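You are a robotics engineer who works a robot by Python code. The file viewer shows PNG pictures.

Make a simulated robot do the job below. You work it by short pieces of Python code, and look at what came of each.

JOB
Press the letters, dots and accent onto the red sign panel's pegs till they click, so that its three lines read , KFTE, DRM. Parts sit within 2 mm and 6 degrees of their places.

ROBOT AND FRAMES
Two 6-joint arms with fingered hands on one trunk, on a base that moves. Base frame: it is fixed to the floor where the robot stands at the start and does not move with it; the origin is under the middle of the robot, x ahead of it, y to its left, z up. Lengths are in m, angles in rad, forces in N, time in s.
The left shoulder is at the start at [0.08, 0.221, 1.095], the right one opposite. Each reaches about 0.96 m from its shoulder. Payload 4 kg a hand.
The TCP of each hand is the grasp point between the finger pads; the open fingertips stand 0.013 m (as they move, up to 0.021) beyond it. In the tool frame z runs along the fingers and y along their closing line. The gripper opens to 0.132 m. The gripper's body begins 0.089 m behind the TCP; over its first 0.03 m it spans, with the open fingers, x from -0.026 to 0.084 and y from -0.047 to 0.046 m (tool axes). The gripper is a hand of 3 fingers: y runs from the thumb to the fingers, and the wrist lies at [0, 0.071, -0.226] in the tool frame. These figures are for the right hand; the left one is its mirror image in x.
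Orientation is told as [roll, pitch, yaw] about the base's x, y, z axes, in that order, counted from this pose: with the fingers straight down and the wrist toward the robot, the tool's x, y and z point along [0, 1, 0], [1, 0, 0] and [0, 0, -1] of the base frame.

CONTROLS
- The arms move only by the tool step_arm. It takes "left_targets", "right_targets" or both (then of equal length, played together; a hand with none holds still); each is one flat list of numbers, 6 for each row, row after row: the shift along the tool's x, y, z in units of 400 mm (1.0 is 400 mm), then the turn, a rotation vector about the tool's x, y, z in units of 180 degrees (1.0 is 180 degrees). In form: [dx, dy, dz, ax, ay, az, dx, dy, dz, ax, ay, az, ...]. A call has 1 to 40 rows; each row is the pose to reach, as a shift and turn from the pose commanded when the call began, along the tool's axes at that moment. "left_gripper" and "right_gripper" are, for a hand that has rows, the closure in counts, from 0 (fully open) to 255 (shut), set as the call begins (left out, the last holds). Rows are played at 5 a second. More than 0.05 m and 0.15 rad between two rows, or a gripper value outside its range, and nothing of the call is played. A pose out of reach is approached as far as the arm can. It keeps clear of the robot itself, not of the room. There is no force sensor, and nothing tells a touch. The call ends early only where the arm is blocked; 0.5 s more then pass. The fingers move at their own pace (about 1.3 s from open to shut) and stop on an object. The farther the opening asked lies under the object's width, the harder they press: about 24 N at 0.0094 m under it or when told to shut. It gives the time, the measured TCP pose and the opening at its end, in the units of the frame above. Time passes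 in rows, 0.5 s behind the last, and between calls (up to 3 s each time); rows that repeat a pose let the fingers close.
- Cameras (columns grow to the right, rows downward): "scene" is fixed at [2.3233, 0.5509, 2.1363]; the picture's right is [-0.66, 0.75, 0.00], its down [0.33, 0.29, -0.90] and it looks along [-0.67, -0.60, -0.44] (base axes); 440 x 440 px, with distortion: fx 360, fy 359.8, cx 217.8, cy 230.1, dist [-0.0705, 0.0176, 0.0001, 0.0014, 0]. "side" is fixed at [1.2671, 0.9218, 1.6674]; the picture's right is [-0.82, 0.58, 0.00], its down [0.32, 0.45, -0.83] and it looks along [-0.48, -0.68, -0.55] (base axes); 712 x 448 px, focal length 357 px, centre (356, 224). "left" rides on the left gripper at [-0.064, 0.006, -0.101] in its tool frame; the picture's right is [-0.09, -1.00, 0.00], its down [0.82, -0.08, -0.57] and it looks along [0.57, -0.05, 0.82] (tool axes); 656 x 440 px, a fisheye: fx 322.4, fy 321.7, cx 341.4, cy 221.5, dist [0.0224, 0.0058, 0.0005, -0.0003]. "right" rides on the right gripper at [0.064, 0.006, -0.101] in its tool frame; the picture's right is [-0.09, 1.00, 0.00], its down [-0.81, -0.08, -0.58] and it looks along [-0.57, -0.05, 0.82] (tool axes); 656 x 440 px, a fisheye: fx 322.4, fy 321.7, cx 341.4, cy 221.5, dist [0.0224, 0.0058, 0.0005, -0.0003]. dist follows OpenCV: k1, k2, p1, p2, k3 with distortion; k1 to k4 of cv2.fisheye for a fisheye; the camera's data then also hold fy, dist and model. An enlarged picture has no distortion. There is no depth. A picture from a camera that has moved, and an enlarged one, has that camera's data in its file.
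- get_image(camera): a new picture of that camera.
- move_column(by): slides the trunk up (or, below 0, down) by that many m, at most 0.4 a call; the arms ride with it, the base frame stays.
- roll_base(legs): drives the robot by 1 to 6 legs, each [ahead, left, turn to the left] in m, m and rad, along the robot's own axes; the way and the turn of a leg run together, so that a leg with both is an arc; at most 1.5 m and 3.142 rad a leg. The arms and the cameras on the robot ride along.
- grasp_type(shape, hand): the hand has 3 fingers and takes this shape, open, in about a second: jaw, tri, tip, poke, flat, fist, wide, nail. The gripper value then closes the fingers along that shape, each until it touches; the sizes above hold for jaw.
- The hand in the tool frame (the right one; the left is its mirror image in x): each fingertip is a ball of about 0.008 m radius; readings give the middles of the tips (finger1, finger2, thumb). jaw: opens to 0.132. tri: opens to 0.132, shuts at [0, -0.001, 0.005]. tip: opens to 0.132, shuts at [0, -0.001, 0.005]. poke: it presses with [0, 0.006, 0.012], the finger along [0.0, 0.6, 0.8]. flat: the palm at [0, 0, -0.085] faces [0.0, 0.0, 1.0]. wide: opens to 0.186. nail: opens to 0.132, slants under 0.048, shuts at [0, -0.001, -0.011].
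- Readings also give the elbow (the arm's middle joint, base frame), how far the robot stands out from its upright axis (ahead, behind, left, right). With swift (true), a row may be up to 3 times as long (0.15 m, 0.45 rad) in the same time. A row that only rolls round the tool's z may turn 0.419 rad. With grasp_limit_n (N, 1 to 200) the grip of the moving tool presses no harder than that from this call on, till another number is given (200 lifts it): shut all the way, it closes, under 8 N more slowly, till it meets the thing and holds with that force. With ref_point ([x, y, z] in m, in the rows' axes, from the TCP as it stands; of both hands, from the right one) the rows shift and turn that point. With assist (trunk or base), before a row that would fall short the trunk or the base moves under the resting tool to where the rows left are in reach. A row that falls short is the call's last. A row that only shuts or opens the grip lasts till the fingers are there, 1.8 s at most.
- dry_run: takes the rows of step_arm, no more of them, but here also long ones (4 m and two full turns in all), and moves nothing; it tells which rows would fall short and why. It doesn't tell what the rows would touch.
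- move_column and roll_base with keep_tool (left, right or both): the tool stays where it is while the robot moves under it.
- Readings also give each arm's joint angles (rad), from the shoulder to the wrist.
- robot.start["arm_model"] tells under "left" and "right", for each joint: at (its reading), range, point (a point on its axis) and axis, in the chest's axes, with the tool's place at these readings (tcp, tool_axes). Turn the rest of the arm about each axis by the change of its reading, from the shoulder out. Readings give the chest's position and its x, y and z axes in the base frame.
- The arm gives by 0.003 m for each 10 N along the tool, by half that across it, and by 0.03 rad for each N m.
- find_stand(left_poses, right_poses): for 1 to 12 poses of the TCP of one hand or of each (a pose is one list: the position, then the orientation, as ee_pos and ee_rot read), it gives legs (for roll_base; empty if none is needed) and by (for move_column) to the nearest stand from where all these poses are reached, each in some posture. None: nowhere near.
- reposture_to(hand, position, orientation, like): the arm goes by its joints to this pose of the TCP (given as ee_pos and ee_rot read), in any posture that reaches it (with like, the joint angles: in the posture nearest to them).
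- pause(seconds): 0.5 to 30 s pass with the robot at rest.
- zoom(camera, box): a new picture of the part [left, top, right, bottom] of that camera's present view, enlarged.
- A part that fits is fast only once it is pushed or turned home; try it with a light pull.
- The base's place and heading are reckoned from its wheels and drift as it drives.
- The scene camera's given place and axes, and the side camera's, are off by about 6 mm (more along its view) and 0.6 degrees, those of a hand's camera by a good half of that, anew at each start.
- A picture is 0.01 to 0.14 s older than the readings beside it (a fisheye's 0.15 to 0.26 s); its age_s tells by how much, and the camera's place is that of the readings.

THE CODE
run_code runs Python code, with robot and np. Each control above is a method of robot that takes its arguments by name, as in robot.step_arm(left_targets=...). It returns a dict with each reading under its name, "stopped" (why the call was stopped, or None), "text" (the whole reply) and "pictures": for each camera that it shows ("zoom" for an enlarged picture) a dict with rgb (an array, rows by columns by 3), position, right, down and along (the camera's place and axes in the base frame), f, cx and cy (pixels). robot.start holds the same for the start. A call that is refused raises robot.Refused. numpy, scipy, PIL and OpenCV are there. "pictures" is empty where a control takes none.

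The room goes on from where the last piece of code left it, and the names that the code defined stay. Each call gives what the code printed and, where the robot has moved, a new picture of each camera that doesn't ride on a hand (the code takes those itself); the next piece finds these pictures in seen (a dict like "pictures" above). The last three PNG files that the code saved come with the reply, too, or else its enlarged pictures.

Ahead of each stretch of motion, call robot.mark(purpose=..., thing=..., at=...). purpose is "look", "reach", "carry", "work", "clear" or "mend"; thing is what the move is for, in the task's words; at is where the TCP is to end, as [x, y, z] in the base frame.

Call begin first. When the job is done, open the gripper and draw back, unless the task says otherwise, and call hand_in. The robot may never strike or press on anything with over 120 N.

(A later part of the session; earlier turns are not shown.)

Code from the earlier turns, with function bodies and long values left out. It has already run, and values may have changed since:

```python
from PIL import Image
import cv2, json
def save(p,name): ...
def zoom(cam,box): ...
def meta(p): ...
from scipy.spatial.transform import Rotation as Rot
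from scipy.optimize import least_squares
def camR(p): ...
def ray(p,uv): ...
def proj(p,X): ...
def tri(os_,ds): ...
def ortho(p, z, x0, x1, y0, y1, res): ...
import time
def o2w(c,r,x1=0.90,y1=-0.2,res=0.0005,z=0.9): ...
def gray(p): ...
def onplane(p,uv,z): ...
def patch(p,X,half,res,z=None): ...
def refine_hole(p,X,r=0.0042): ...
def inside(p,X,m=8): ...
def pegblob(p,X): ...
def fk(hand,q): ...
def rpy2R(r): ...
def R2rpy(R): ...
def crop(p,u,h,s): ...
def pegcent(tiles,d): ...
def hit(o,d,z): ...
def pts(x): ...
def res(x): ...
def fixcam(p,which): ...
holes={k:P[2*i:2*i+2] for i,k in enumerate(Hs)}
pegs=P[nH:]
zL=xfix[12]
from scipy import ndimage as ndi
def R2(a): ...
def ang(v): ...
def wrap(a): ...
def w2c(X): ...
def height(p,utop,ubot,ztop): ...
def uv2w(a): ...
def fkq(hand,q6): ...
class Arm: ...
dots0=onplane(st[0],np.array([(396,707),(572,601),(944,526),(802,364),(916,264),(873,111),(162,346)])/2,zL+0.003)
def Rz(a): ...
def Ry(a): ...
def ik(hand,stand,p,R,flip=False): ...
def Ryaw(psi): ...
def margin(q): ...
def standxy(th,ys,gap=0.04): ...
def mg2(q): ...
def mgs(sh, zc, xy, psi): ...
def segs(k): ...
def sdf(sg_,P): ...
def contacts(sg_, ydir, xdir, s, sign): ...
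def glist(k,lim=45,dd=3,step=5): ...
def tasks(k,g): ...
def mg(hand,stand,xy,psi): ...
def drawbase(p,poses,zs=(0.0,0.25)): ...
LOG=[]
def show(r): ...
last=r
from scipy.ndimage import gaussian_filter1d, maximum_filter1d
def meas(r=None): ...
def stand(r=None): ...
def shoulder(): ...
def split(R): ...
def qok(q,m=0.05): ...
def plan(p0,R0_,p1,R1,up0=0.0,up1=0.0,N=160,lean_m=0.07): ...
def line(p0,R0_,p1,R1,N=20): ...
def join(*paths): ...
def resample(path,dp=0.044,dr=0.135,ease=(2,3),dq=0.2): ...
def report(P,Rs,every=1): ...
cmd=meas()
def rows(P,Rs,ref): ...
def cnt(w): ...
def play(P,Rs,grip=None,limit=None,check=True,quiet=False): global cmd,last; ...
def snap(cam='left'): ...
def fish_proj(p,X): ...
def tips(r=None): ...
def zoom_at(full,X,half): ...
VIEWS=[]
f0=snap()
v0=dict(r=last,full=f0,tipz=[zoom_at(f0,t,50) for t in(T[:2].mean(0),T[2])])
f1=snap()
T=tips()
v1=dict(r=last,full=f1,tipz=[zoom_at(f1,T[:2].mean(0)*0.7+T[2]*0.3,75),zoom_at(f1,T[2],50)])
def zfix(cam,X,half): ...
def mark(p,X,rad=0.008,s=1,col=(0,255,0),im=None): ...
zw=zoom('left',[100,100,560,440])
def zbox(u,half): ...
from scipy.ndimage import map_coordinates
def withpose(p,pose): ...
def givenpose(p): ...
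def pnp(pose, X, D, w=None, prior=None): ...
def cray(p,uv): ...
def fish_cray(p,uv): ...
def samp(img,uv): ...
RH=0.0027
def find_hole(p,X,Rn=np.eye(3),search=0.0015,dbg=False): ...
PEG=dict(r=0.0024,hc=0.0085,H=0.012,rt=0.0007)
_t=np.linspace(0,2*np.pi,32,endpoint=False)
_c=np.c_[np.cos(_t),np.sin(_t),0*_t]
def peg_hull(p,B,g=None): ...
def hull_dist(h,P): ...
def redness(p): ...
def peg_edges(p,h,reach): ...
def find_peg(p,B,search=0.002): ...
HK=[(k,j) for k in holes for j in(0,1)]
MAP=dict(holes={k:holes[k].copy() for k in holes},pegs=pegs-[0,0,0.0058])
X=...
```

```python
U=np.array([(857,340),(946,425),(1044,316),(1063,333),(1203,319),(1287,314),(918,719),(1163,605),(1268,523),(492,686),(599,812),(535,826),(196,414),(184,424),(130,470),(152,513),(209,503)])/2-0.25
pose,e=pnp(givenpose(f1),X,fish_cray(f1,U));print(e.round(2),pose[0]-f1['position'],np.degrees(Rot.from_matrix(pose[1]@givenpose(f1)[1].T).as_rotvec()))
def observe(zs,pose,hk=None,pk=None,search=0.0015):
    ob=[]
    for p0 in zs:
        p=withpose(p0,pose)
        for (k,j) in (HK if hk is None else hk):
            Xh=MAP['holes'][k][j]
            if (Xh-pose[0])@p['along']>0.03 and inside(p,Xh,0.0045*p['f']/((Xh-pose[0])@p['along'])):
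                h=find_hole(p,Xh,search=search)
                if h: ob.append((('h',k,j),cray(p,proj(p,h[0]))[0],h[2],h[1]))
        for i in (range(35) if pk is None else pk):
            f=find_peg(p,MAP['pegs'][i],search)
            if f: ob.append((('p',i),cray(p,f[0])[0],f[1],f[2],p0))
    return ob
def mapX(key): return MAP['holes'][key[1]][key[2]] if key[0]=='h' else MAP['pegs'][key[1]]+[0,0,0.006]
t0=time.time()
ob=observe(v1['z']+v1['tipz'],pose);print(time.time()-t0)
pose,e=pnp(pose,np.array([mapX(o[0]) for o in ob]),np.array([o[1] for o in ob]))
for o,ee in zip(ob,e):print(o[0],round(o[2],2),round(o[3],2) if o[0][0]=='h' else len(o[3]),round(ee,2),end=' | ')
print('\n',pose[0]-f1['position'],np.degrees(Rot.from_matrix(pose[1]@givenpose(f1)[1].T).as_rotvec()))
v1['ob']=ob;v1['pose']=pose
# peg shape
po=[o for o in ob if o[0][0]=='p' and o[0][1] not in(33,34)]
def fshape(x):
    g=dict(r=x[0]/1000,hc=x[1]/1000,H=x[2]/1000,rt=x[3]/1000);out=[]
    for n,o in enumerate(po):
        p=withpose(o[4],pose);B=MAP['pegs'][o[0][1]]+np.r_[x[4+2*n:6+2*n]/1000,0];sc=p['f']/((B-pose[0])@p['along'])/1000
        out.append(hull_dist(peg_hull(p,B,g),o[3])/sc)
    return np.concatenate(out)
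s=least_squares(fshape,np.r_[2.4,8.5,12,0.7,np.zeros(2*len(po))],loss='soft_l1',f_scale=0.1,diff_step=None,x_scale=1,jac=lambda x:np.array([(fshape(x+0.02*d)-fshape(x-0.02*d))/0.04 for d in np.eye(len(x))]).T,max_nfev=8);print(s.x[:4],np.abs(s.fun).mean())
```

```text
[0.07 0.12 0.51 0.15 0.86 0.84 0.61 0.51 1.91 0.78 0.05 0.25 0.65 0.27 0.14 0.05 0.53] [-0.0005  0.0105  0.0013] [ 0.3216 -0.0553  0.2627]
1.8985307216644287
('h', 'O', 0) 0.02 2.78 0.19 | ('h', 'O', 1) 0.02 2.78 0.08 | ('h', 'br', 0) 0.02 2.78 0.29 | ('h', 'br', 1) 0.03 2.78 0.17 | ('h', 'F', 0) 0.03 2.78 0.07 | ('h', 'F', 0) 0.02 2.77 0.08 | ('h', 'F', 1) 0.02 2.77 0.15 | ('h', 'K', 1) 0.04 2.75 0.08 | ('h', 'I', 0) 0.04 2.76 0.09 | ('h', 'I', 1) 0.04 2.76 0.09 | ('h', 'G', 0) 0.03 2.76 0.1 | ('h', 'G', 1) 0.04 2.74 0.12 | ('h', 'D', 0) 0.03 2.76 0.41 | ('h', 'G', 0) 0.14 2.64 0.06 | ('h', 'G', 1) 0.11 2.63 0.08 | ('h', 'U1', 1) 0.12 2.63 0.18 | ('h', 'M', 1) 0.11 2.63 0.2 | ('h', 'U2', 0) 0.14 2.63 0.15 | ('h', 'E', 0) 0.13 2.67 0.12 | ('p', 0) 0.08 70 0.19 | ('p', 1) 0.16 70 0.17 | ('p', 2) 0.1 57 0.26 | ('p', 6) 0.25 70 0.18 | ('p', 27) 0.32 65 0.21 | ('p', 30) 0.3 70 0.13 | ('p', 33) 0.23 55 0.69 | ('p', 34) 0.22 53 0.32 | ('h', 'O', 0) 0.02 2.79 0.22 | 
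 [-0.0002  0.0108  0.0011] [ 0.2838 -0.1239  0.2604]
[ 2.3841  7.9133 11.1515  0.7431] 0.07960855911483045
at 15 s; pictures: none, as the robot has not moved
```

```python
PEG=dict(r=0.0024,hc=0.0083,H=0.0116,rt=0.0007);RH=0.00277
def toolcam(p,r):
    pt,Rt=meas(r);c,Rc=givenpose(p);return Rt.T@(c-pt),Rt.T@Rc
print(toolcam(f1,v1['r']),toolcam(f0,v0['r']))
TC0=toolcam(f1,v1['r'])
def sideview(full,x,he=None,res=0.00025):
    he=he or (TC0[0]-TC0[1]@np.array([0.0014,0.0012,0]),TC0[1])
    p=withpose(full,he);ys=np.arange(0.10,-0.10,-res);zs=np.arange(-0.075,0.025,res);Z,Y=np.meshgrid(zs,ys,indexing='ij')
    uv=fish_proj(p,np.c_[np.full(Z.size,x),Y.ravel(),Z.ravel()]).reshape(Z.shape+(2,)).astype(np.float32)
    im=cv2.remap(np.clip((full['rgb']/255.)**0.6*255,0,255).astype(np.uint8),uv[...,0],uv[...,1],cv2.INTER_CUBIC)
    for y in np.arange(-0.09,0.1,0.01): c=int(round((0.1-y)/res));im[:,c]=im[:,c]*0.6+np.array([0,100,0])*(1 if abs(y)>1e-6 else 0)
    for z in np.arange(-0.07,0.025,0.01): c=int(round((z+0.075)/res));im[c]=im[c]*0.6+np.array([0,100,0])*(1 if abs(z)>1e-6 else 0)
    return im
Image.fromarray(np.vstack([np.hstack([sideview(f1,-0.012),sideview(f1,0.0)]),np.hstack([sideview(f1,-0.022),sideview(f0,-0.022)])])).save('a.png')
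```

```text
(array([-0.0634,  0.0056, -0.1017]), array([[-0.0931,  0.8145,  0.5727],
       [-0.9957, -0.0763, -0.0534],
       [ 0.0002, -0.5752,  0.818 ]])) (array([-0.065 ,  0.0067, -0.1021]), array([[-0.0943,  0.814 ,  0.5731],
       [-0.9955, -0.0774, -0.0539],
       [ 0.0005, -0.5756,  0.8177]]))
at 15 s; pictures: a.png
```

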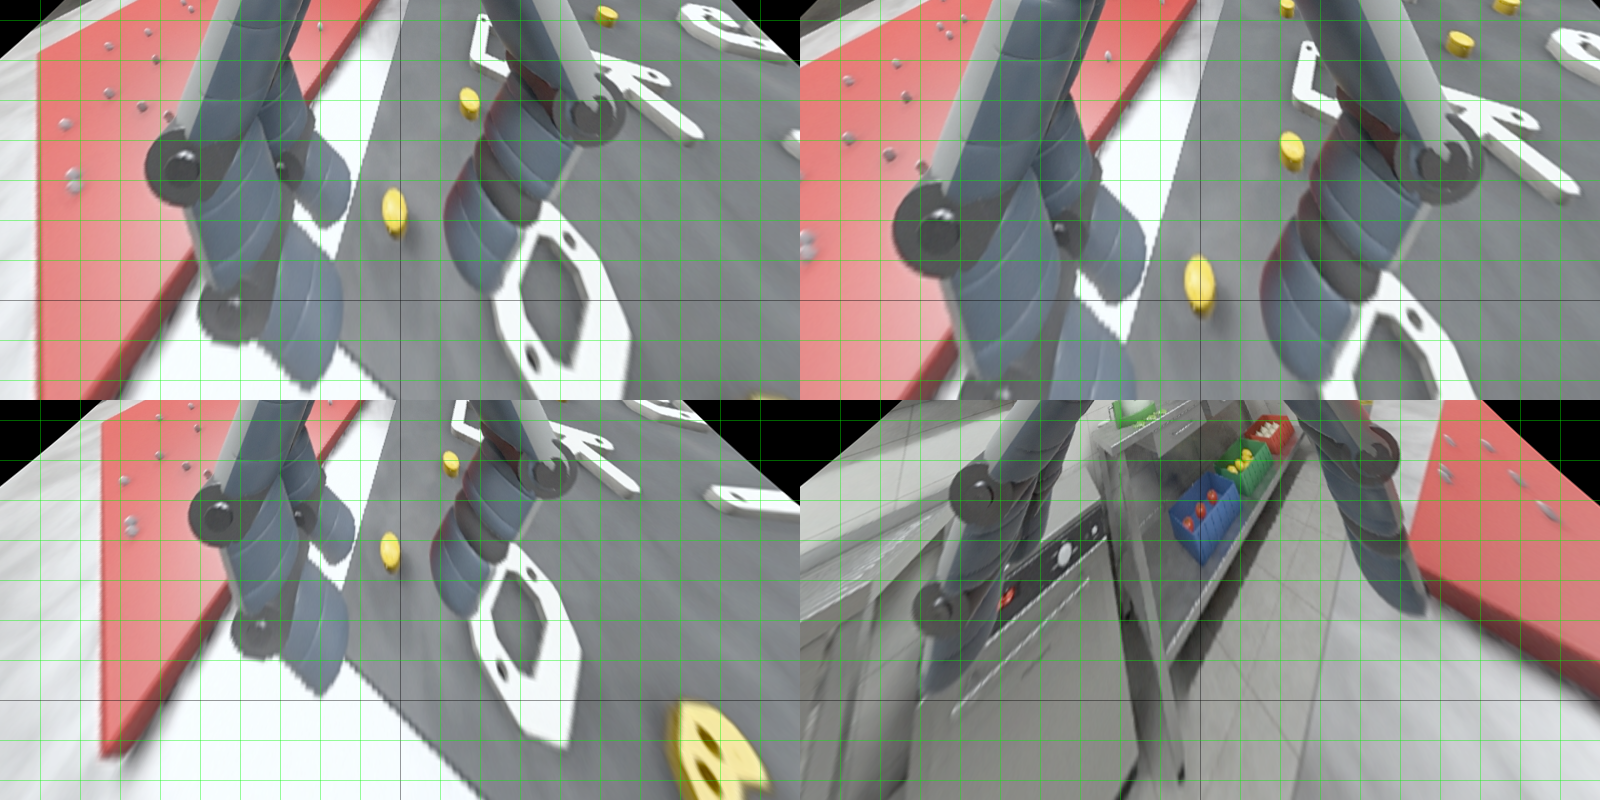

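```python
OFF=np.array([0.0025,-0.0105,-0.002])   # map -> robot frame, first guess
zM=zL-0.013
def goto(p1,R1,up0=0,up1=0,grip=None,limit=None,pre=None,post=None,dry=False,ease=(2,3)):
    parts=[];start=cmd
    if pre is not None: parts.append(pre);start=(pre[0][-1],pre[1][-1])
    parts.append(plan(*start,p1,R1,up0,up1))
    if post is not None: parts.append(post)
    P_,Rs_=resample(join(*parts),ease=ease)
    if dry: report(P_,Rs_,2);print(robot.dry_run(left_targets=rows(P_,Rs_,cmd))['text']);return
    return play(P_,Rs_,grip,limit)
tg=np.r_[dots0[0,:2],zM+0.048]+OFF
robot.mark(purpose='reach',thing='dot',at=[float(x) for x in tg-[0,0,0.032]])
r=goto(tg,Ryaw(np.radians(135)),up1=0.03)
f2=snap();v2=dict(r=last,full=f2,cmd=cmd);VIEWS.append(v2)
Image.fromarray(f2['rgb']).resize((1312,880),Image.LANCZOS).save('a.png')
v2['dz']=zoom_at(f2,dots0[0]+OFF-[0,0,0.008],55);save(v2['dz'],'b.png')
```

```text
rows 13 stopped None t 17.6 pos [ 0.8187 -0.3007  0.9414] err mm [-3.6 -0.1  2.9] rot err [ 0.    0.16 -0.01] w 0.0294 chest 1.4409
at 18 s; pictures: scene, side, a.png, b.png
```

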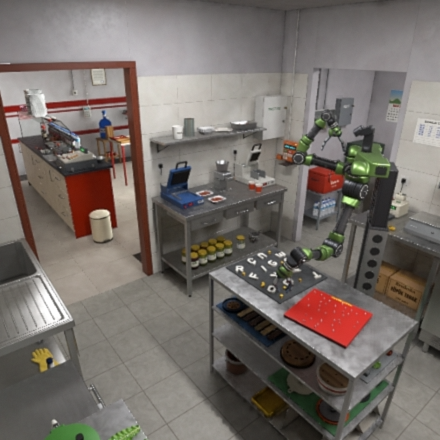

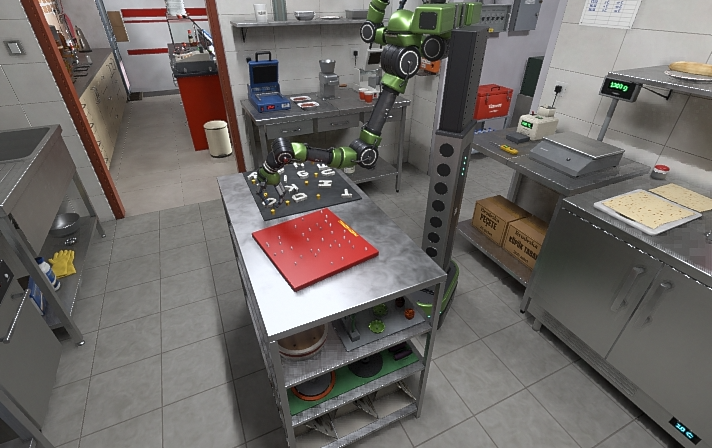

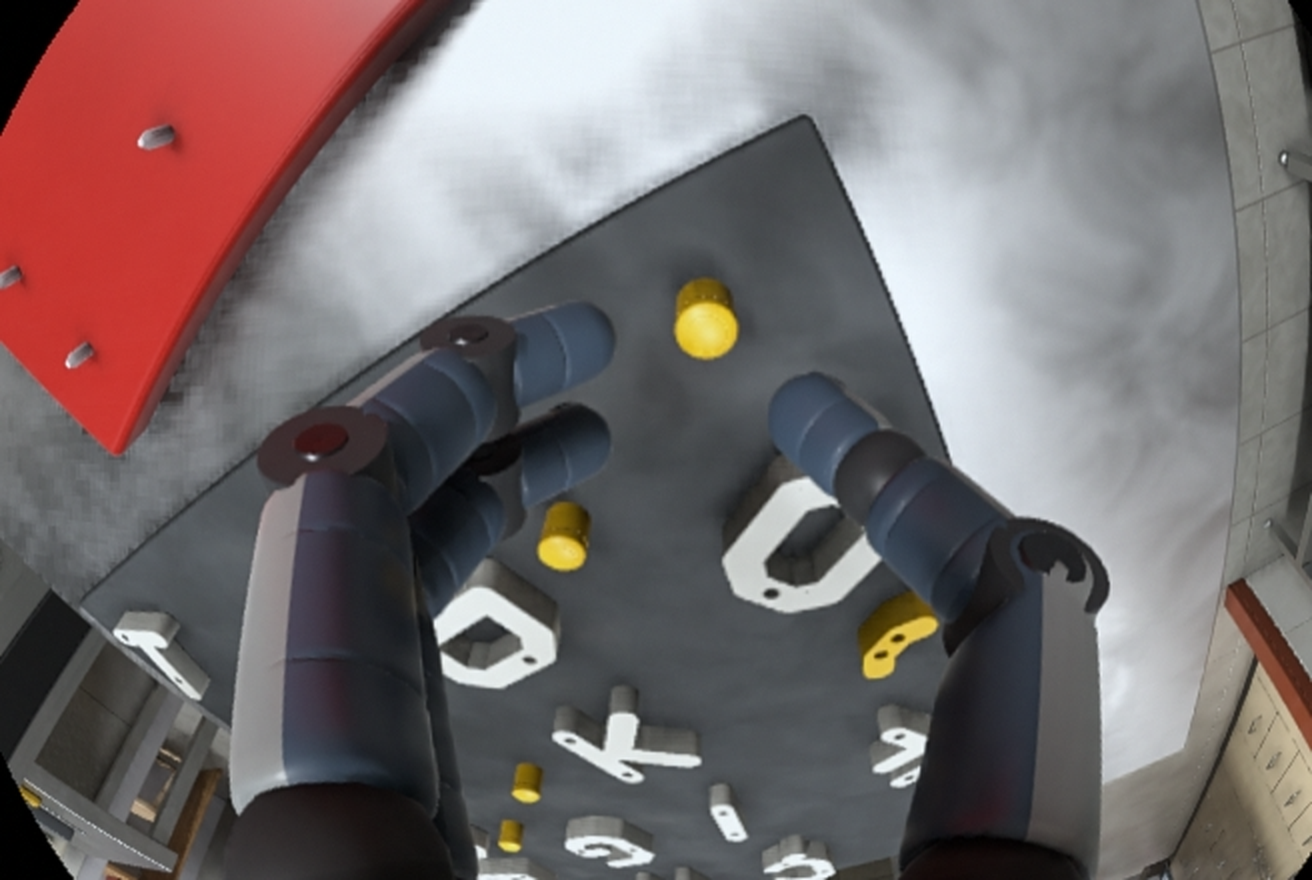

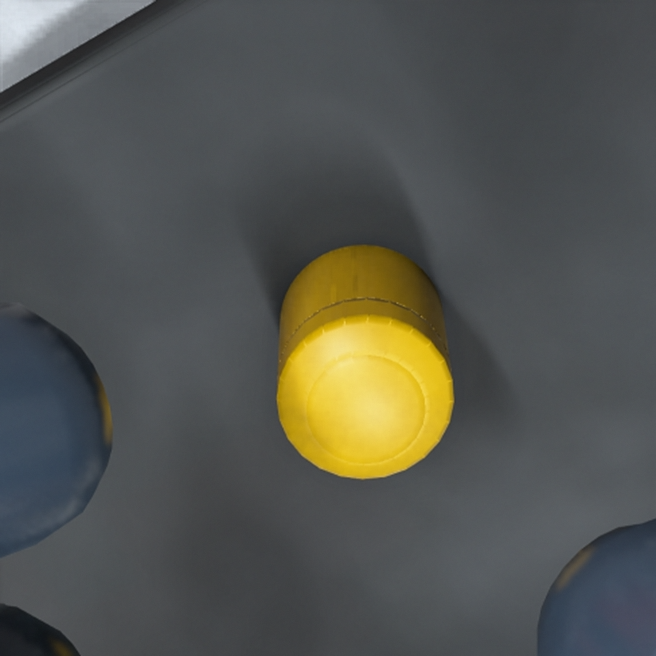

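```python
def cover(full,pose,Xs,half=58,nmax=7,m=14):
    p=withpose(full,pose);u=fish_proj(p,Xs);c=(Xs-pose[0])@pose[1];L=np.linalg.norm(c,axis=1)
    ok=(c[:,2]/L>np.cos(np.radians(60)))&(u[:,0]>12)&(u[:,0]<644)&(u[:,1]>12)&(u[:,1]<428)&(L<0.32)
    u=u[ok];w=1/L[ok]**2;boxes=[]
    while len(u) and len(boxes)<nmax:
        cs=np.array([(x,y) for x in np.linspace(half,656-half,28) for y in np.linspace(half,440-half,18)])
        ins=(np.abs(u[None]-cs[:,None]).max(-1)<half-m);i=(ins@w).argmax()
        if not ins[i].any():break
        boxes.append((u[ins[i]].min(0)+u[ins[i]].max(0))/2);u=u[~ins[i]];w=w[~ins[i]]
    return [zbox(b,half) for b in boxes]
def locate(v,guess,hk,pk,nmax=7,search=0.003,verbose=True,prior=(0.004,0.01)):
    Xs=np.array([MAP['holes'][k][j] for k,j in hk]+[MAP['pegs'][i]+[0,0,0.006] for i in pk])
    if 'z' not in v: v['z']=cover(v['full'],guess,Xs,nmax=nmax)
    pose=guess
    for s_ in(search,0.0009):
        ob=observe(v['z'],pose,hk,pk,s_)
        if len(ob)==0: print('nothing seen');v['ob']=[];v['pose']=guess;return guess
        X=np.array([mapX(o[0]) for o in ob]);D=np.array([o[1] for o in ob]);w=np.array([min(1,0.17/np.linalg.norm(x-pose[0])) for x in X])
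        pose,e=pnp(guess,X,D,w,prior)
    v['ob']=ob;v['pose']=pose
    if verbose: print('seen',' '.join('%s%s:%.2f'%(o[0][1],'' if o[0][0]=='p' else '.%d'%o[0][2],ee) for o,ee in zip(ob,e)))
    return pose
def delta(a,b): return (a[0]-b[0]),Rot.from_matrix(a[1]@b[1].T).as_rotvec()
g=givenpose(f2);g=(g[0]-OFF+np.array([0.0018,0.0,0.0]),Rot.from_rotvec(np.radians([0.28,-0.12,0.26])).as_matrix()@g[1])
pose=locate(v2,g,HK,range(35),nmax=8,search=0.004)
d=delta(pose,givenpose(f2));print(d[0],np.degrees(d[1]))
DOT=dict(r=0.0070,H=0.0160)
def yellowness(p):
    if '_yel' not in p:
        f=p['rgb'].astype(float);p['_yel']=(f[...,1]-f[...,2])/(f[...,1]+15)
    return p['_yel']
def dot_hull(p,B,ax=np.array([0,0,1.]),g=None):
    g=g or DOT;a=np.cross(ax,[0,1,0]);a/=np.linalg.norm(a);b=np.cross(ax,a);t=np.linspace(0,2*np.pi,64,endpoint=False);c=np.outer(np.cos(t),a)+np.outer(np.sin(t),b)
    u=proj(p,np.vstack([B+g['r']*c,B+g['r']*c+ax*g['H']])).astype(np.float32)
    return cv2.convexHull(u)[:,0].astype(float)
def dot_edges(p,B):
    y=yellowness(p);m=(y>0.38).astype(np.uint8);m=cv2.morphologyEx(m,cv2.MORPH_CLOSE,np.ones((5,5),np.uint8));n,lab=cv2.connectedComponents(m);u=proj(p,B+[0,0,0.01])[0]
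    ys,xs=np.nonzero(m);big=np.bincount(lab[ys,xs])[lab[ys,xs]]>400;ys,xs=ys[big],xs[big];i=np.argmin(np.hypot(xs-u[0],ys-u[1]));m=ndi.binary_fill_holes(lab==lab[ys[i],xs[i]]).astype(np.uint8)
    c=max(cv2.findContours(m,cv2.RETR_EXTERNAL,cv2.CHAIN_APPROX_NONE)[0],key=len)[:,0].astype(float)
    d=c-c.mean(0);return (c+0.5*d/np.linalg.norm(d,axis=1)[:,None])[::3]
p=withpose(v2['dz'],pose);B=np.r_[dots0[0,:2],zM];E=dot_edges(p,B);sc=p['f']/((B-pose[0])@p['along'])/1000
fd=lambda x:hull_dist(dot_hull(p,B+np.r_[x[:2]/1000,0],g=dict(r=x[2]/1000,H=x[3]/1000)),E)/sc
def njac(f,h=0.02): return lambda x:np.array([(f(x+h*d)-f(x-h*d))/(2*h) for d in np.eye(len(x))]).T
s=least_squares(fd,[0,0,7,16.],jac=njac(fd),loss='soft_l1',f_scale=0.1);print(s.x,np.abs(s.fun).mean())
for v in(v1,v2):
    pt,Rt=meas(v['r']);c,Rc=v['pose'];print('tool in map (nominal mount)',c-Rc@TC0[1].T@np.array([-0.064,0.006,-0.101]),'reading',pt)
```

```text
seen O.1:0.07 br.0:0.14 br.1:0.05 D.1:0.13 K.0:0.03 1:0.12 2:0.13 6:0.07 7:0.32 br.0:0.12 br.1:0.04 F.0:0.06 F.1:0.03 0:0.07
[-0.0029  0.0123  0.0036] [0.1113 0.3677 0.0954]
[-0.2387 -1.7225  7.253  16.3115] 0.06969321146013484
tool in map (nominal mount) [ 0.8432 -0.313   1.0211] reading [ 0.8442 -0.3244  1.0195]
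tool in map (nominal mount) [ 0.8159 -0.2879  0.9455] reading [ 0.8187 -0.3007  0.9414]
at 18 s; pictures: 062_zoom.png, 063_zoom.png, 064_zoom.png
```

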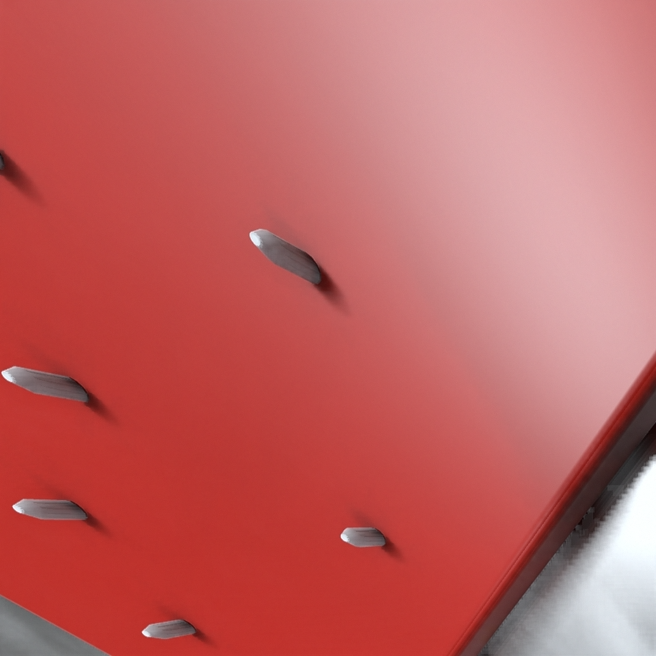

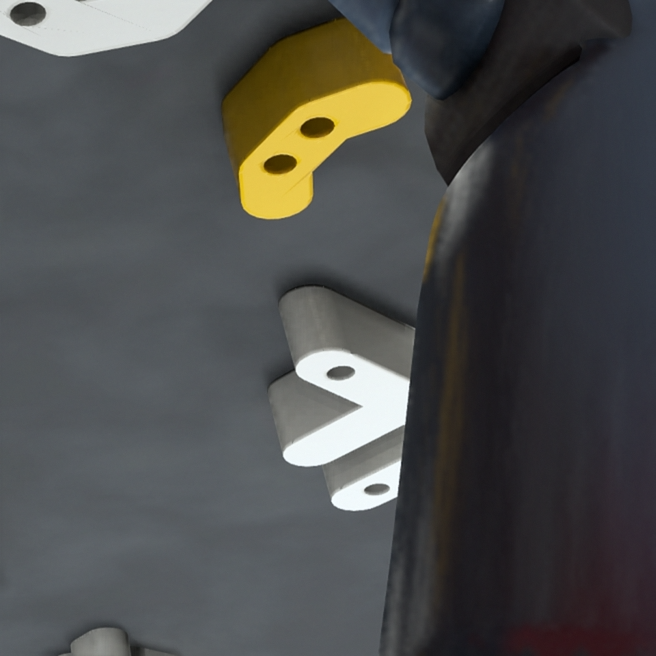

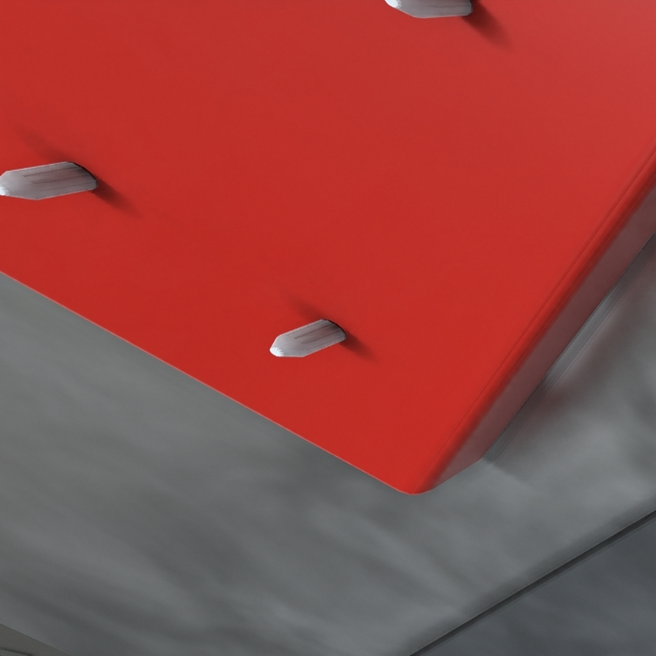

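```python
DOT=dict(r=0.00725,H=0.0163)
dots=dots0.copy();dots[:,2]=zM;dots[0,:2]+=s.x[:2]/1000
Rc0=np.array([[-0.0935,0.8143,0.5728],[-0.9956,-0.0767,-0.0536],[0.0003,-0.5754,0.8179]]);U_,_,V_=np.linalg.svd(Rc0);Rc0=U_@V_
HE=(np.array([-0.064,0.006,-0.101]),Rot.from_rotvec(np.radians([-0.32,0.12,-0.15])).as_matrix()@Rc0)
def tool_from_cam(pose,he=None):
    he=he or HE;R=pose[1]@he[1].T;return pose[0]-R@he[0],R
def cam_from_tool(t,he=None):
    he=he or HE;return t[0]+t[1]@he[0],t[1]@he[1]
def tipsT(w): return np.array([[-0.012,w/2+0.008,0.0048],[0.012,w/2+0.008,0.0046],[0,-w/2-0.009,0.004]])
print(last['left_fingertips'],tipsT(0.0294))
tp=tool_from_cam(v2['pose']);T=tp[0]+tipsT(0.0294)@tp[1].T
v2['side']=zfix('side',T.mean(0)+[0,0,0.0],37);v2['scene']=zfix('scene',T.mean(0),36)
v2['tipz']=[zoom_at(f2,tips()[:2].mean(0),55),zoom_at(f2,tips()[2],55)]
def cropm(p,X,T,half,s):
    im=mark(p,T,s=s);u=((proj(p,X)[0]+0.5)*s).astype(int);h=half*s;im=cv2.copyMakeBorder(im,h,h,h,h,0);return im[u[1]:u[1]+2*h,u[0]:u[0]+2*h]
Image.fromarray(np.hstack([cropm(v2['side'],T.mean(0),T,55,7),cropm(v2['scene'],T.mean(0),T,35,11)])).save('a.png')
Image.fromarray(np.hstack([mark(withpose(z,v2['pose']),T) for z in v2['tipz']])).save('b.png')
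```

```text
[[-0.0112, 0.0234, 0.0054], [0.0117, 0.0222, 0.0045], [-0.0001, -0.024, 0.004]] [[-0.012   0.0227  0.0048]
 [ 0.012   0.0227  0.0046]
 [ 0.     -0.0237  0.004 ]]
at 18 s; pictures: a.png, b.png
```

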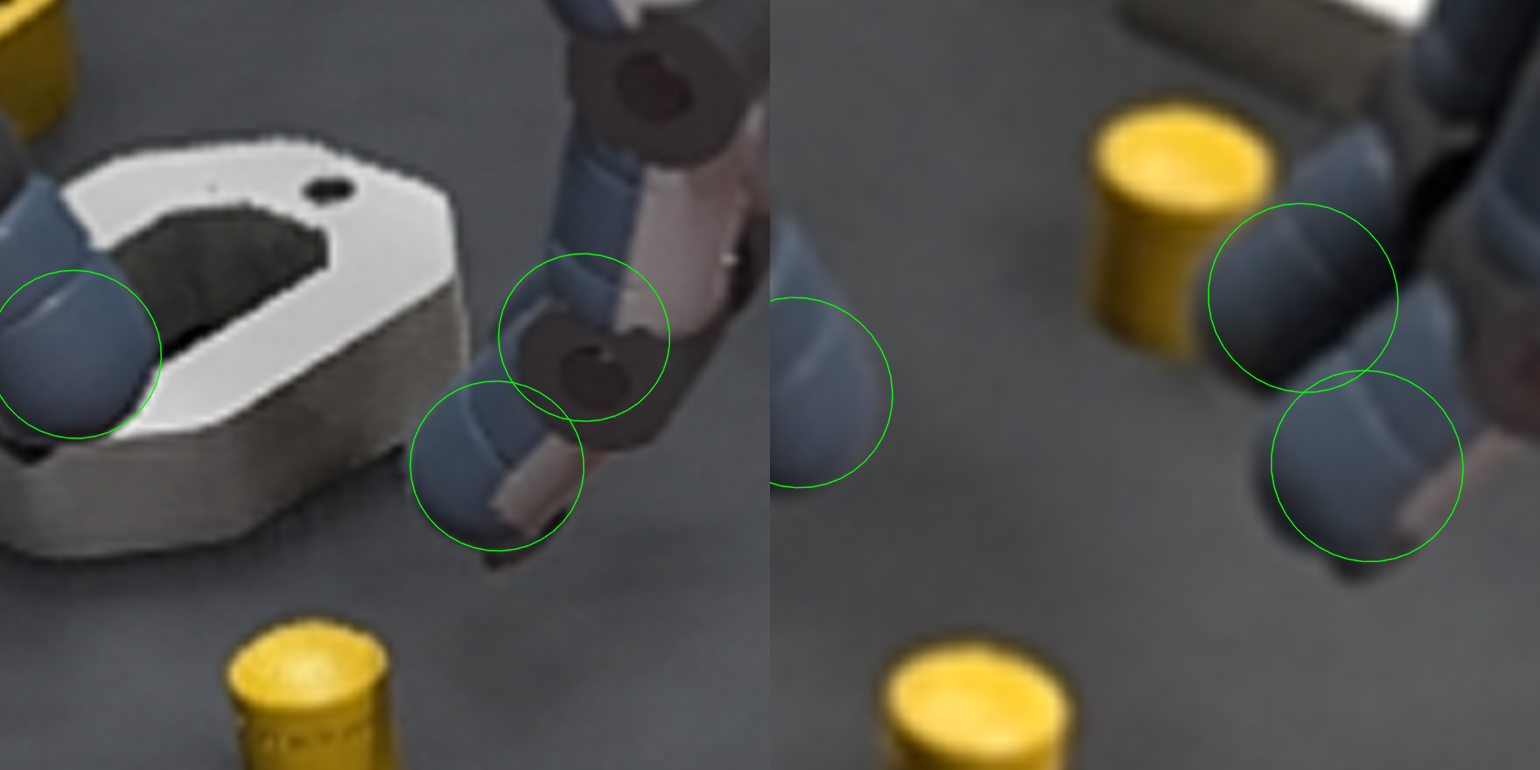

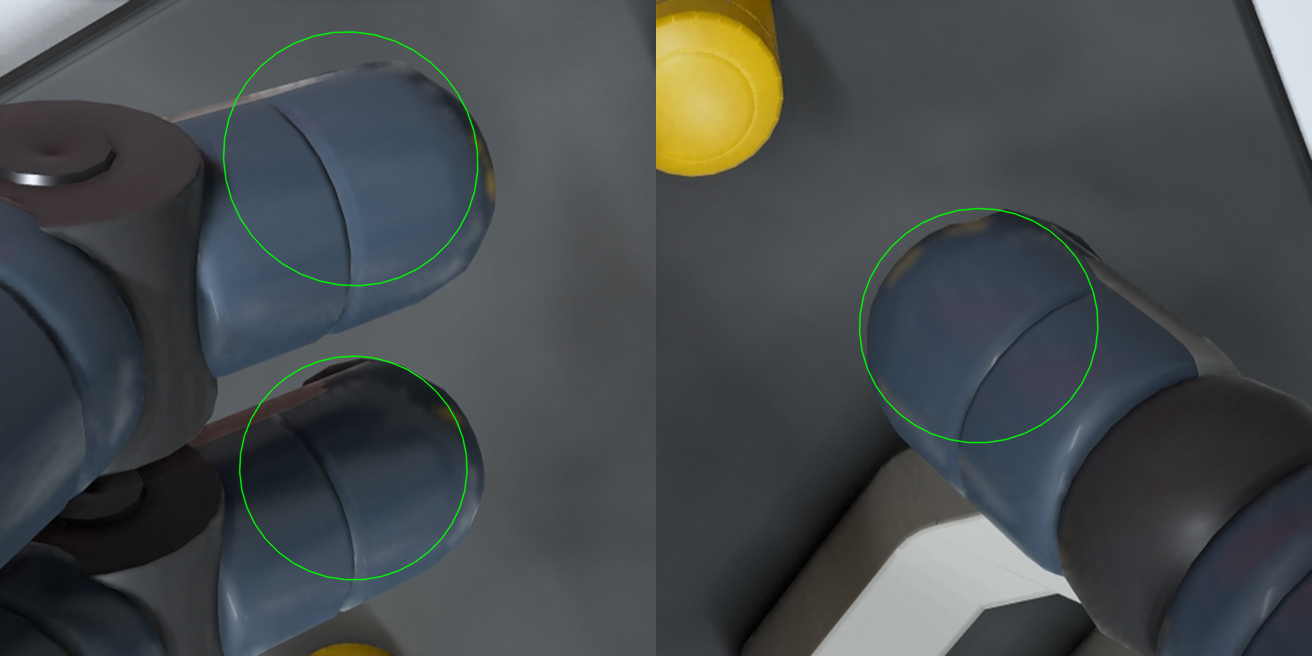

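```python
HE=(np.array([-0.0647,0.00685,-0.1005]),HE[1])
def tipsT(w): return np.array([[-0.0116,w/2+0.008,0.0048],[0.0116,w/2+0.008,0.0046],[0,-w/2-0.009,0.004]])
def setG(v):
    global G
    t=tool_from_cam(v['pose']);v['tool']=t
    G=dict(pm=t[0],pc=v['cmd'][0],dR=v['cmd'][1]@t[1].T)
    print('tool in map',t[0],'yaw %.2f'%np.degrees(split(t[1])[0]),'lean',np.degrees(split(t[1])[1][:2]).round(2),'cmd-map mm',((G['pc']-G['pm'])*1000).round(1),np.degrees(Rot.from_matrix(G['dR']).as_rotvec()).round(2))
def m2c(p,R,g=None):
    g=g or G;return g['pc']+(p-g['pm']),g['dR']@R
def c2m(p,R,g=None):
    g=g or G;return g['pm']+(p-g['pc']),g['dR'].T@R
setG(v1|dict(cmd=LOG[0][0]));setG(v2)
def descend(t,early=0.6,N=30):
    # lateral and angular correction is finished before the last part of the way down
    s=np.linspace(0,1,N);h=np.clip(s/early,0,1);h=3*h**2-2*h**3;rv=Rot.from_matrix(t[1]@cmd[1].T).as_rotvec()
    P=np.c_[cmd[0][:2]+h[:,None]*(t[0]-cmd[0])[:2],cmd[0][2]+s*(t[0]-cmd[0])[2]]
    return P,[Rot.from_rotvec(rv*x).as_matrix()@cmd[1] for x in h]
def hold(n=1): return np.array([cmd[0]]*n),[cmd[1]]*n
Rg=Ryaw(np.radians(135));pg=dots[0]+[0,0,0.012+0.0045]-Rg@[0,0.0021,0]
t=m2c(pg,Rg);print(t[0]-cmd[0])
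robot.mark(purpose='reach',thing='dot',at=[float(x) for x in t[0]])
play(*resample(descend(t),dp=0.014,ease=(1,2)))
r=play(*hold(1),grip=255,limit=15);print(r['left_fingertips'])
f3=snap();v3=dict(r=last,full=f3,cmd=cmd);VIEWS.append(v3)
v3['dz']=zbox((345,195),55);v3['side']=zfix('side',dots[0]+[0,0,0.01],37)
save(v3['dz'],'a.png');Image.fromarray(cropm(v3['side'],dots[0]+[0,0,0.015],np.zeros((0,3)),55,7)).save('b.png')
```

```text
tool in map [ 0.8421 -0.3137  1.0211] yaw 55.72 lean [ -6.02 -20.06] cmd-map mm [  3.7 -11.3  -4.1] [ 0.02  0.1  -0.07]
tool in map [ 0.8165 -0.2891  0.9458] yaw 134.88 lean [-0.08  0.29] cmd-map mm [  5.8 -11.5  -7.4] [ 0.08 -0.29  0.12]
[ 0.0045 -0.0042 -0.0369]
rows 4 stopped None t 18.7 pos [ 0.8249 -0.3041  0.9041] err mm [-1.9  0.7  2.5] rot err [-0.08 -0.11 -0.13] w 0.0294 chest 1.4409
rows 1 stopped None t 20.2 pos [ 0.8248 -0.3041  0.904 ] err mm [-2.   0.7  2.4] rot err [-0.08 -0.11 -0.13] w 0.006 chest 1.4409
[[-0.0122, 0.0074, 0.0051], [0.0117, 0.0089, 0.0049], [-0.0002, -0.0101, 0.002]]
at 20 s; pictures: scene, side, a.png, b.png
```

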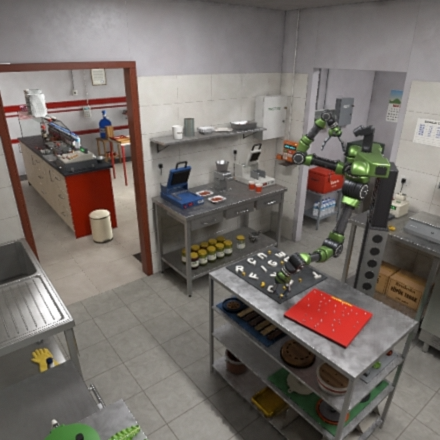

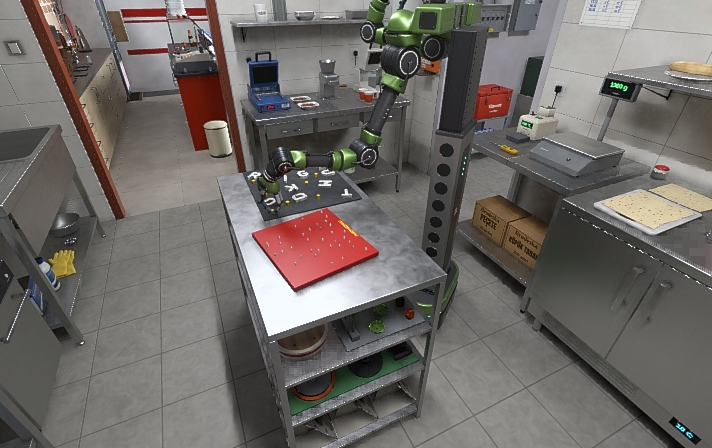

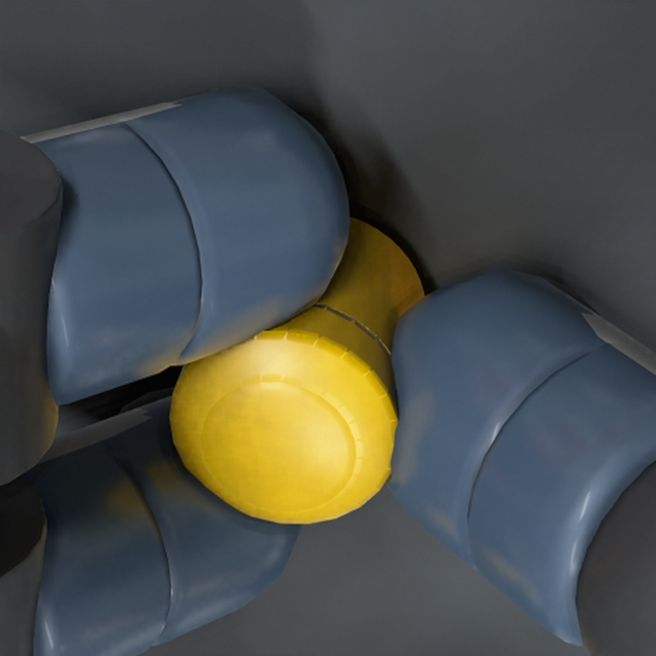

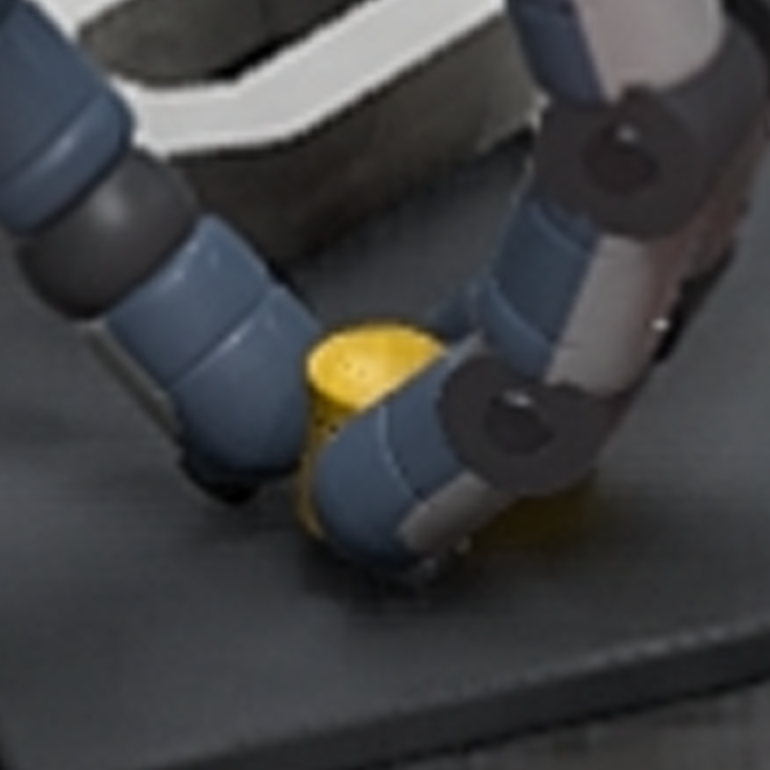

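```python
def capsule_mask(p,P,a,b,rad):
    # which pixels P see the capsule a-b (camera p given in the same frame)
    d=ray(p,P);out=np.zeros(len(P),bool)
    for t in np.linspace(0,1,12):
        c=a+t*(b-a)-p['position'];out|=np.linalg.norm(c-(d@c)[:,None]*d,axis=1)<rad
    return out
def axis_of(x): return Rot.from_rotvec([x[0],x[1],0]).apply([0,0,-1.])
def fit_dot_in_hand(z,tipsr,B0=None,show=None):
    p=withpose(z,HE);B0=np.array([0,0.002,0.0165]) if B0 is None else B0
    y=yellowness(p);m=(y>0.42).astype(np.uint8);m=cv2.morphologyEx(m,cv2.MORPH_CLOSE,np.ones((5,5),np.uint8));m=cv2.morphologyEx(m,cv2.MORPH_OPEN,np.ones((7,7),np.uint8))
    n,lab=cv2.connectedComponents(m);u=proj(p,B0+[0,0,-0.014])[0].astype(int);m=ndi.binary_fill_holes(lab==lab[u[1],u[0]]).astype(np.uint8)
    c=max(cv2.findContours(m,cv2.RETR_EXTERNAL,cv2.CHAIN_APPROX_NONE)[0],key=len)[:,0].astype(float);d=c-c.mean(0);E=(c+0.5*d/np.linalg.norm(d,axis=1)[:,None])[::3]
    T=np.array(tipsr);occ=capsule_mask(p,E,T[0]+[0,0,0],T[0]+[0,0.016,-0.02],0.0098)|capsule_mask(p,E,T[2],T[2]+[0,-0.014,-0.02],0.0092)
    sc=p['f']/0.12/1000
    def f(x):
        ax=axis_of(x[3:5]/50);h=dot_hull(p,B0+x[:3]/1000,ax);e=hull_dist(h,E)/sc
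        return np.r_[e[~occ],np.clip(e[occ],0,None),x[2]*0.05]
    best=None
    for t0 in(0,10):
        s=least_squares(f,[0,-0.15*t0,0,t0,0],jac=njac(f,0.03),loss='soft_l1',f_scale=0.08)
        if best is None or s.cost<best.cost:best=s
    s=best;B=B0+s.x[:3]/1000;ax=axis_of(s.x[3:5]/50)
    print('dot base in tool mm',(B*1000).round(2),'axis',ax.round(3),'tilt %.1f'%np.degrees(np.arccos(-ax[2])),'res %.3f'%np.abs(s.fun[:(~occ).sum()]).mean(),'n',(~occ).sum())
    if show:
        im=z['rgb'].copy();cv2.polylines(im,[(dot_hull(p,B,ax)*16).astype(np.int32)],True,(0,255,0),1,cv2.LINE_AA,4)
        for e in E[~occ]:cv2.circle(im,(int(e[0]),int(e[1])),1,(255,0,255),-1)
        Image.fromarray(im).save(show)
    return B,ax
Bd,axd=fit_dot_in_hand(v3['dz'],last['left_fingertips'],show='a.png')
pose=locate(v3,cam_from_tool(c2m(*cmd)),HK,range(35),nmax=6);setG(v3);print('wanted',pg)
tp=v3['tool'];Bw=tp[0]+tp[1]@Bd;aw=tp[1]@axd;print('dot base in map',Bw,'was',dots[0])
p=v3['side'];im=cv2.resize(p['rgb'],None,fx=7,fy=7,interpolation=cv2.INTER_CUBIC);cv2.polylines(im,[(((dot_hull(p,Bw,aw)+0.5)*7-0.5)*16).astype(np.int32)],True,(255,0,0),1,cv2.LINE_AA,4)
u=(proj(p,Bw+[0,0,0.012])[0]*7).astype(int);Image.fromarray(im[u[1]-300:u[1]+300,u[0]-300:u[0]+300]).save('b.png')
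```

```text
dot base in tool mm [ 2.04 -2.17 16.87] axis [ 0.068  0.32  -0.945] tilt 19.1 res 1.205 n 129
seen O.0:0.07 O.1:0.10 br.1:0.02 K.0:0.02 K.1:0.04 br.1:0.02
tool in map [ 0.822  -0.2928  0.9079] yaw 135.02 lean [ 0.05 -0.24] cmd-map mm [  4.8 -12.   -6.2] [ 0.02 -0.05  0.1 ]
wanted [ 0.821  -0.2933  0.909 ]
dot base in map [ 0.8221 -0.2958  0.891 ] was [ 0.8195 -0.2918  0.8925]
at 20 s; pictures: a.png, b.png
```

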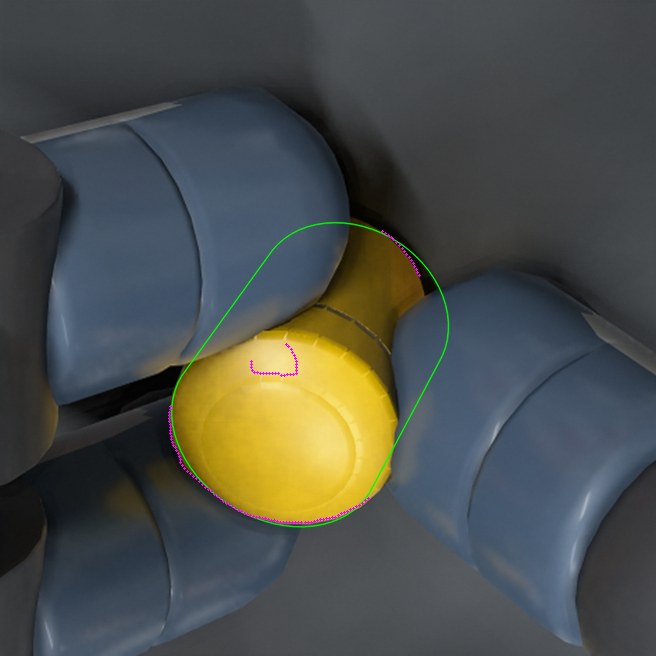

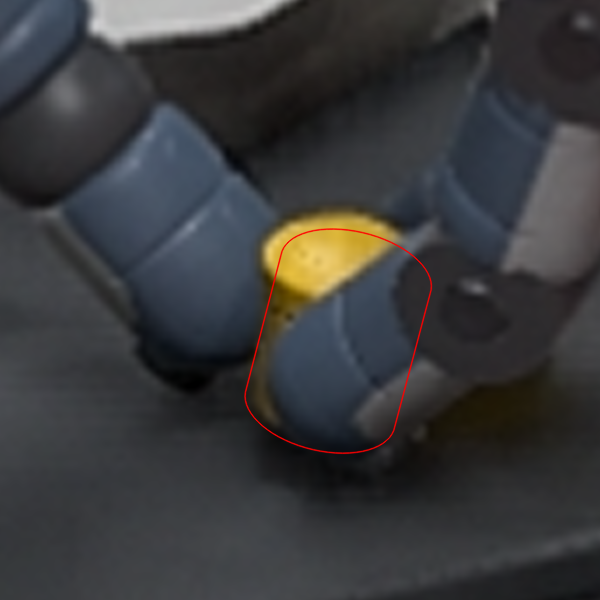

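```python
def frame(ax):
    a=np.cross(ax,[0,1,0]);a/=np.linalg.norm(a);return a,np.cross(ax,a)
def fimg(p):
    if '_f' not in p: p['_f']=[ndi.gaussian_filter(p['rgb'][...,i].astype(float),0.8) for i in range(3)]
    return p['_f']
def edge_search(p,U,Nn,reach,mode='edge'):
    k=np.linspace(-reach,reach,int(4*reach)+1);S=U[:,None]+k[None,:,None]*Nn[:,None];I=np.stack([samp(c,S) for c in fimg(p)],-1)
    if mode=='edge': Gd=np.linalg.norm(gaussian_filter1d(I,1.5,axis=1,order=1),axis=-1)
    elif mode=='dark': Gd=np.clip(gaussian_filter1d(I[...,:2].mean(-1),2.5,axis=1,order=2),0,None)*6
    elif mode=='yel':
        Y=I[...,1]-I[...,2];Gd=np.clip(-gaussian_filter1d(Y/(I[...,1]+15),1.5,axis=1,order=1),0,None)*120
    elif mode=='fall': Gd=np.clip(-gaussian_filter1d(I[...,:2].mean(-1),1.5,axis=1,order=1),0,None)
    j=Gd.argmax(1);W=Gd**2*(np.abs(k[None]-k[j][:,None])<=1.6);e=(W*k).sum(1)/(W.sum(1)+1e-12)
    return U+e[:,None]*Nn,Gd.max(1)*((j>0)&(j<len(k)-1))
def dot_points(cam,B,ax,g):
    a,b=frame(ax);t=np.linspace(0,2*np.pi,72,endpoint=False);c=np.outer(np.cos(t),a)+np.outer(np.sin(t),b);tg=-np.outer(np.sin(t),a)+np.outer(np.cos(t),b)
    return c,tg
def fit_dot(p,B,ax,occl=None,free=(0,1,2,3,4),shape=False,show=None,reaches=(2.5,1.5,0.8,0.4,0.3),zprior=None):
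    x=np.zeros(7);g0=dict(DOT);B0=B.copy();a0,b0=frame(ax);ax0=ax.copy();free=list(free)+([5,6] if shape else [])
    def model(x):
        Rr=Rot.from_rotvec((a0*x[3]+b0*x[4])/50).as_matrix();axx=Rr@ax0;top=B0+ax0*g0['H']+x[:3]/1000
        return top-axx*g0['H'],axx,Rr,g0['seam']+x[5]/1000,g0['H']+x[6]/1000
    t=np.linspace(0,2*np.pi,72,endpoint=False);c0=np.outer(np.cos(t),a0)+np.outer(np.sin(t),b0);tg0=-np.outer(np.sin(t),a0)+np.outer(np.cos(t),b0)
    def pts(x):
        B,axx,Rr,hs,H=model(x);c=c0@Rr.T*g0['r'];return np.vstack([B+c+axx*H,B+c+axx*hs,B+c])
    for reach in reaches:
        B,axx,Rr,_,_=model(x);X=pts(x);c=np.tile(c0@Rr.T,(3,1));tg=np.tile(tg0@Rr.T,(3,1));kind=np.repeat([0,1,2],72)
        vd=p['position']-X;vd/=np.linalg.norm(vd,axis=1)[:,None];face=(vd*c).sum(1)
        vis=np.where(kind==0,np.abs(face)>0.03,face>0.12)
        U=proj(p,X);Tn=proj(p,X+tg*1e-4)-U;Tn/=np.linalg.norm(Tn,axis=1)[:,None];Nn=np.c_[Tn[:,1],-Tn[:,0]];Nn*=np.sign(((proj(p,X+c*1e-4)-U)*Nn).sum(1))[:,None]
        if occl is not None: vis&=~occl(U)
        sc=p['f']/((B+axx*0.01-p['position'])@p['along'])/1000;E=U.copy();st_=np.zeros(len(U))
        for sel,mode,rr in(((kind==0)&(face<0),'yel',reach),((kind==0)&(face>=0),'fall',min(reach,1.5)),(kind==1,'dark',min(reach,1.2)),(kind==2,'yel',reach)):
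            sel=sel&vis
            if sel.any(): E[sel],st_[sel]=edge_search(p,U[sel],Nn[sel],max(3,rr*sc),mode)
        ok=vis&(st_>1.2);w=np.where(kind==1,0.5,np.where((kind==0)&(face>=0),0.5,1.0))[ok]
        def f(y):
            xx=x.copy();xx[free]=y;e=w*((proj(p,pts(xx)[ok])-E[ok])*Nn[ok]).sum(1)/sc
            return e if zprior is None else np.r_[e,xx[2]*zprior]
        s=least_squares(f,x[free],jac=njac(f,0.02),loss='soft_l1' if reach>1 else 'cauchy',f_scale=0.08);x[free]=s.x
    B,axx,_,hs,H=model(x)
    if show:
        im=p['rgb'].copy()
        for u in proj(p,pts(x))[vis]:cv2.circle(im,(int(round(u[0])),int(round(u[1]))),1,(0,255,0),-1)
        for u in E[ok]:im[int(round(u[1])),int(round(u[0]))]=(255,0,255)
        Image.fromarray(im).save(show)
    return B,axx,dict(res=np.median(np.abs(s.fun)),n=[int((ok&(kind==i)).sum()) for i in range(3)],seam=hs,H=H)
DOT['seam']=0.013
B,ax,info=fit_dot(withpose(v2['dz'],v2['pose']),dots[0],np.array([0,0,1.]),free=(0,1),shape=True,show='a.png');print(B,ax,info)
DOT['seam']=info['seam'];DOT['H']=info['H']
def fingers_occl(p,T,r1=0.0092,r2=0.0085,f2=False):
    T=np.array(T)
    return lambda U:capsule_mask(p,U,T[0],T[0]+[0,0.016,-0.02],r1)|capsule_mask(p,U,T[2],T[2]+[0,-0.014,-0.02],r2)
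p=withpose(v3['dz'],HE)
B,ax,info=fit_dot(p,np.array([0,0.000,0.0155]),np.array([0,0.15,-0.99]),fingers_occl(p,v3['r']['left_fingertips']),show='b.png');print(B*1000,ax,info)
```

```text
[ 0.8196 -0.2918  0.8925] [0. 0. 1.] {'res': np.float64(0.029967970142898703), 'n': [69, 19, 26], 'seam': np.float64(0.01229751377300948), 'H': np.float64(0.01645538068863249)}
[-0.3368  0.1295 13.4481] [ 0.0016  0.1578 -0.9888] {'res': np.float64(0.03649183450482365), 'n': [40, 4, 9], 'seam': np.float64(0.01229751377300948), 'H': np.float64(0.01645538068863249)}
at 20 s; pictures: a.png, b.png
```

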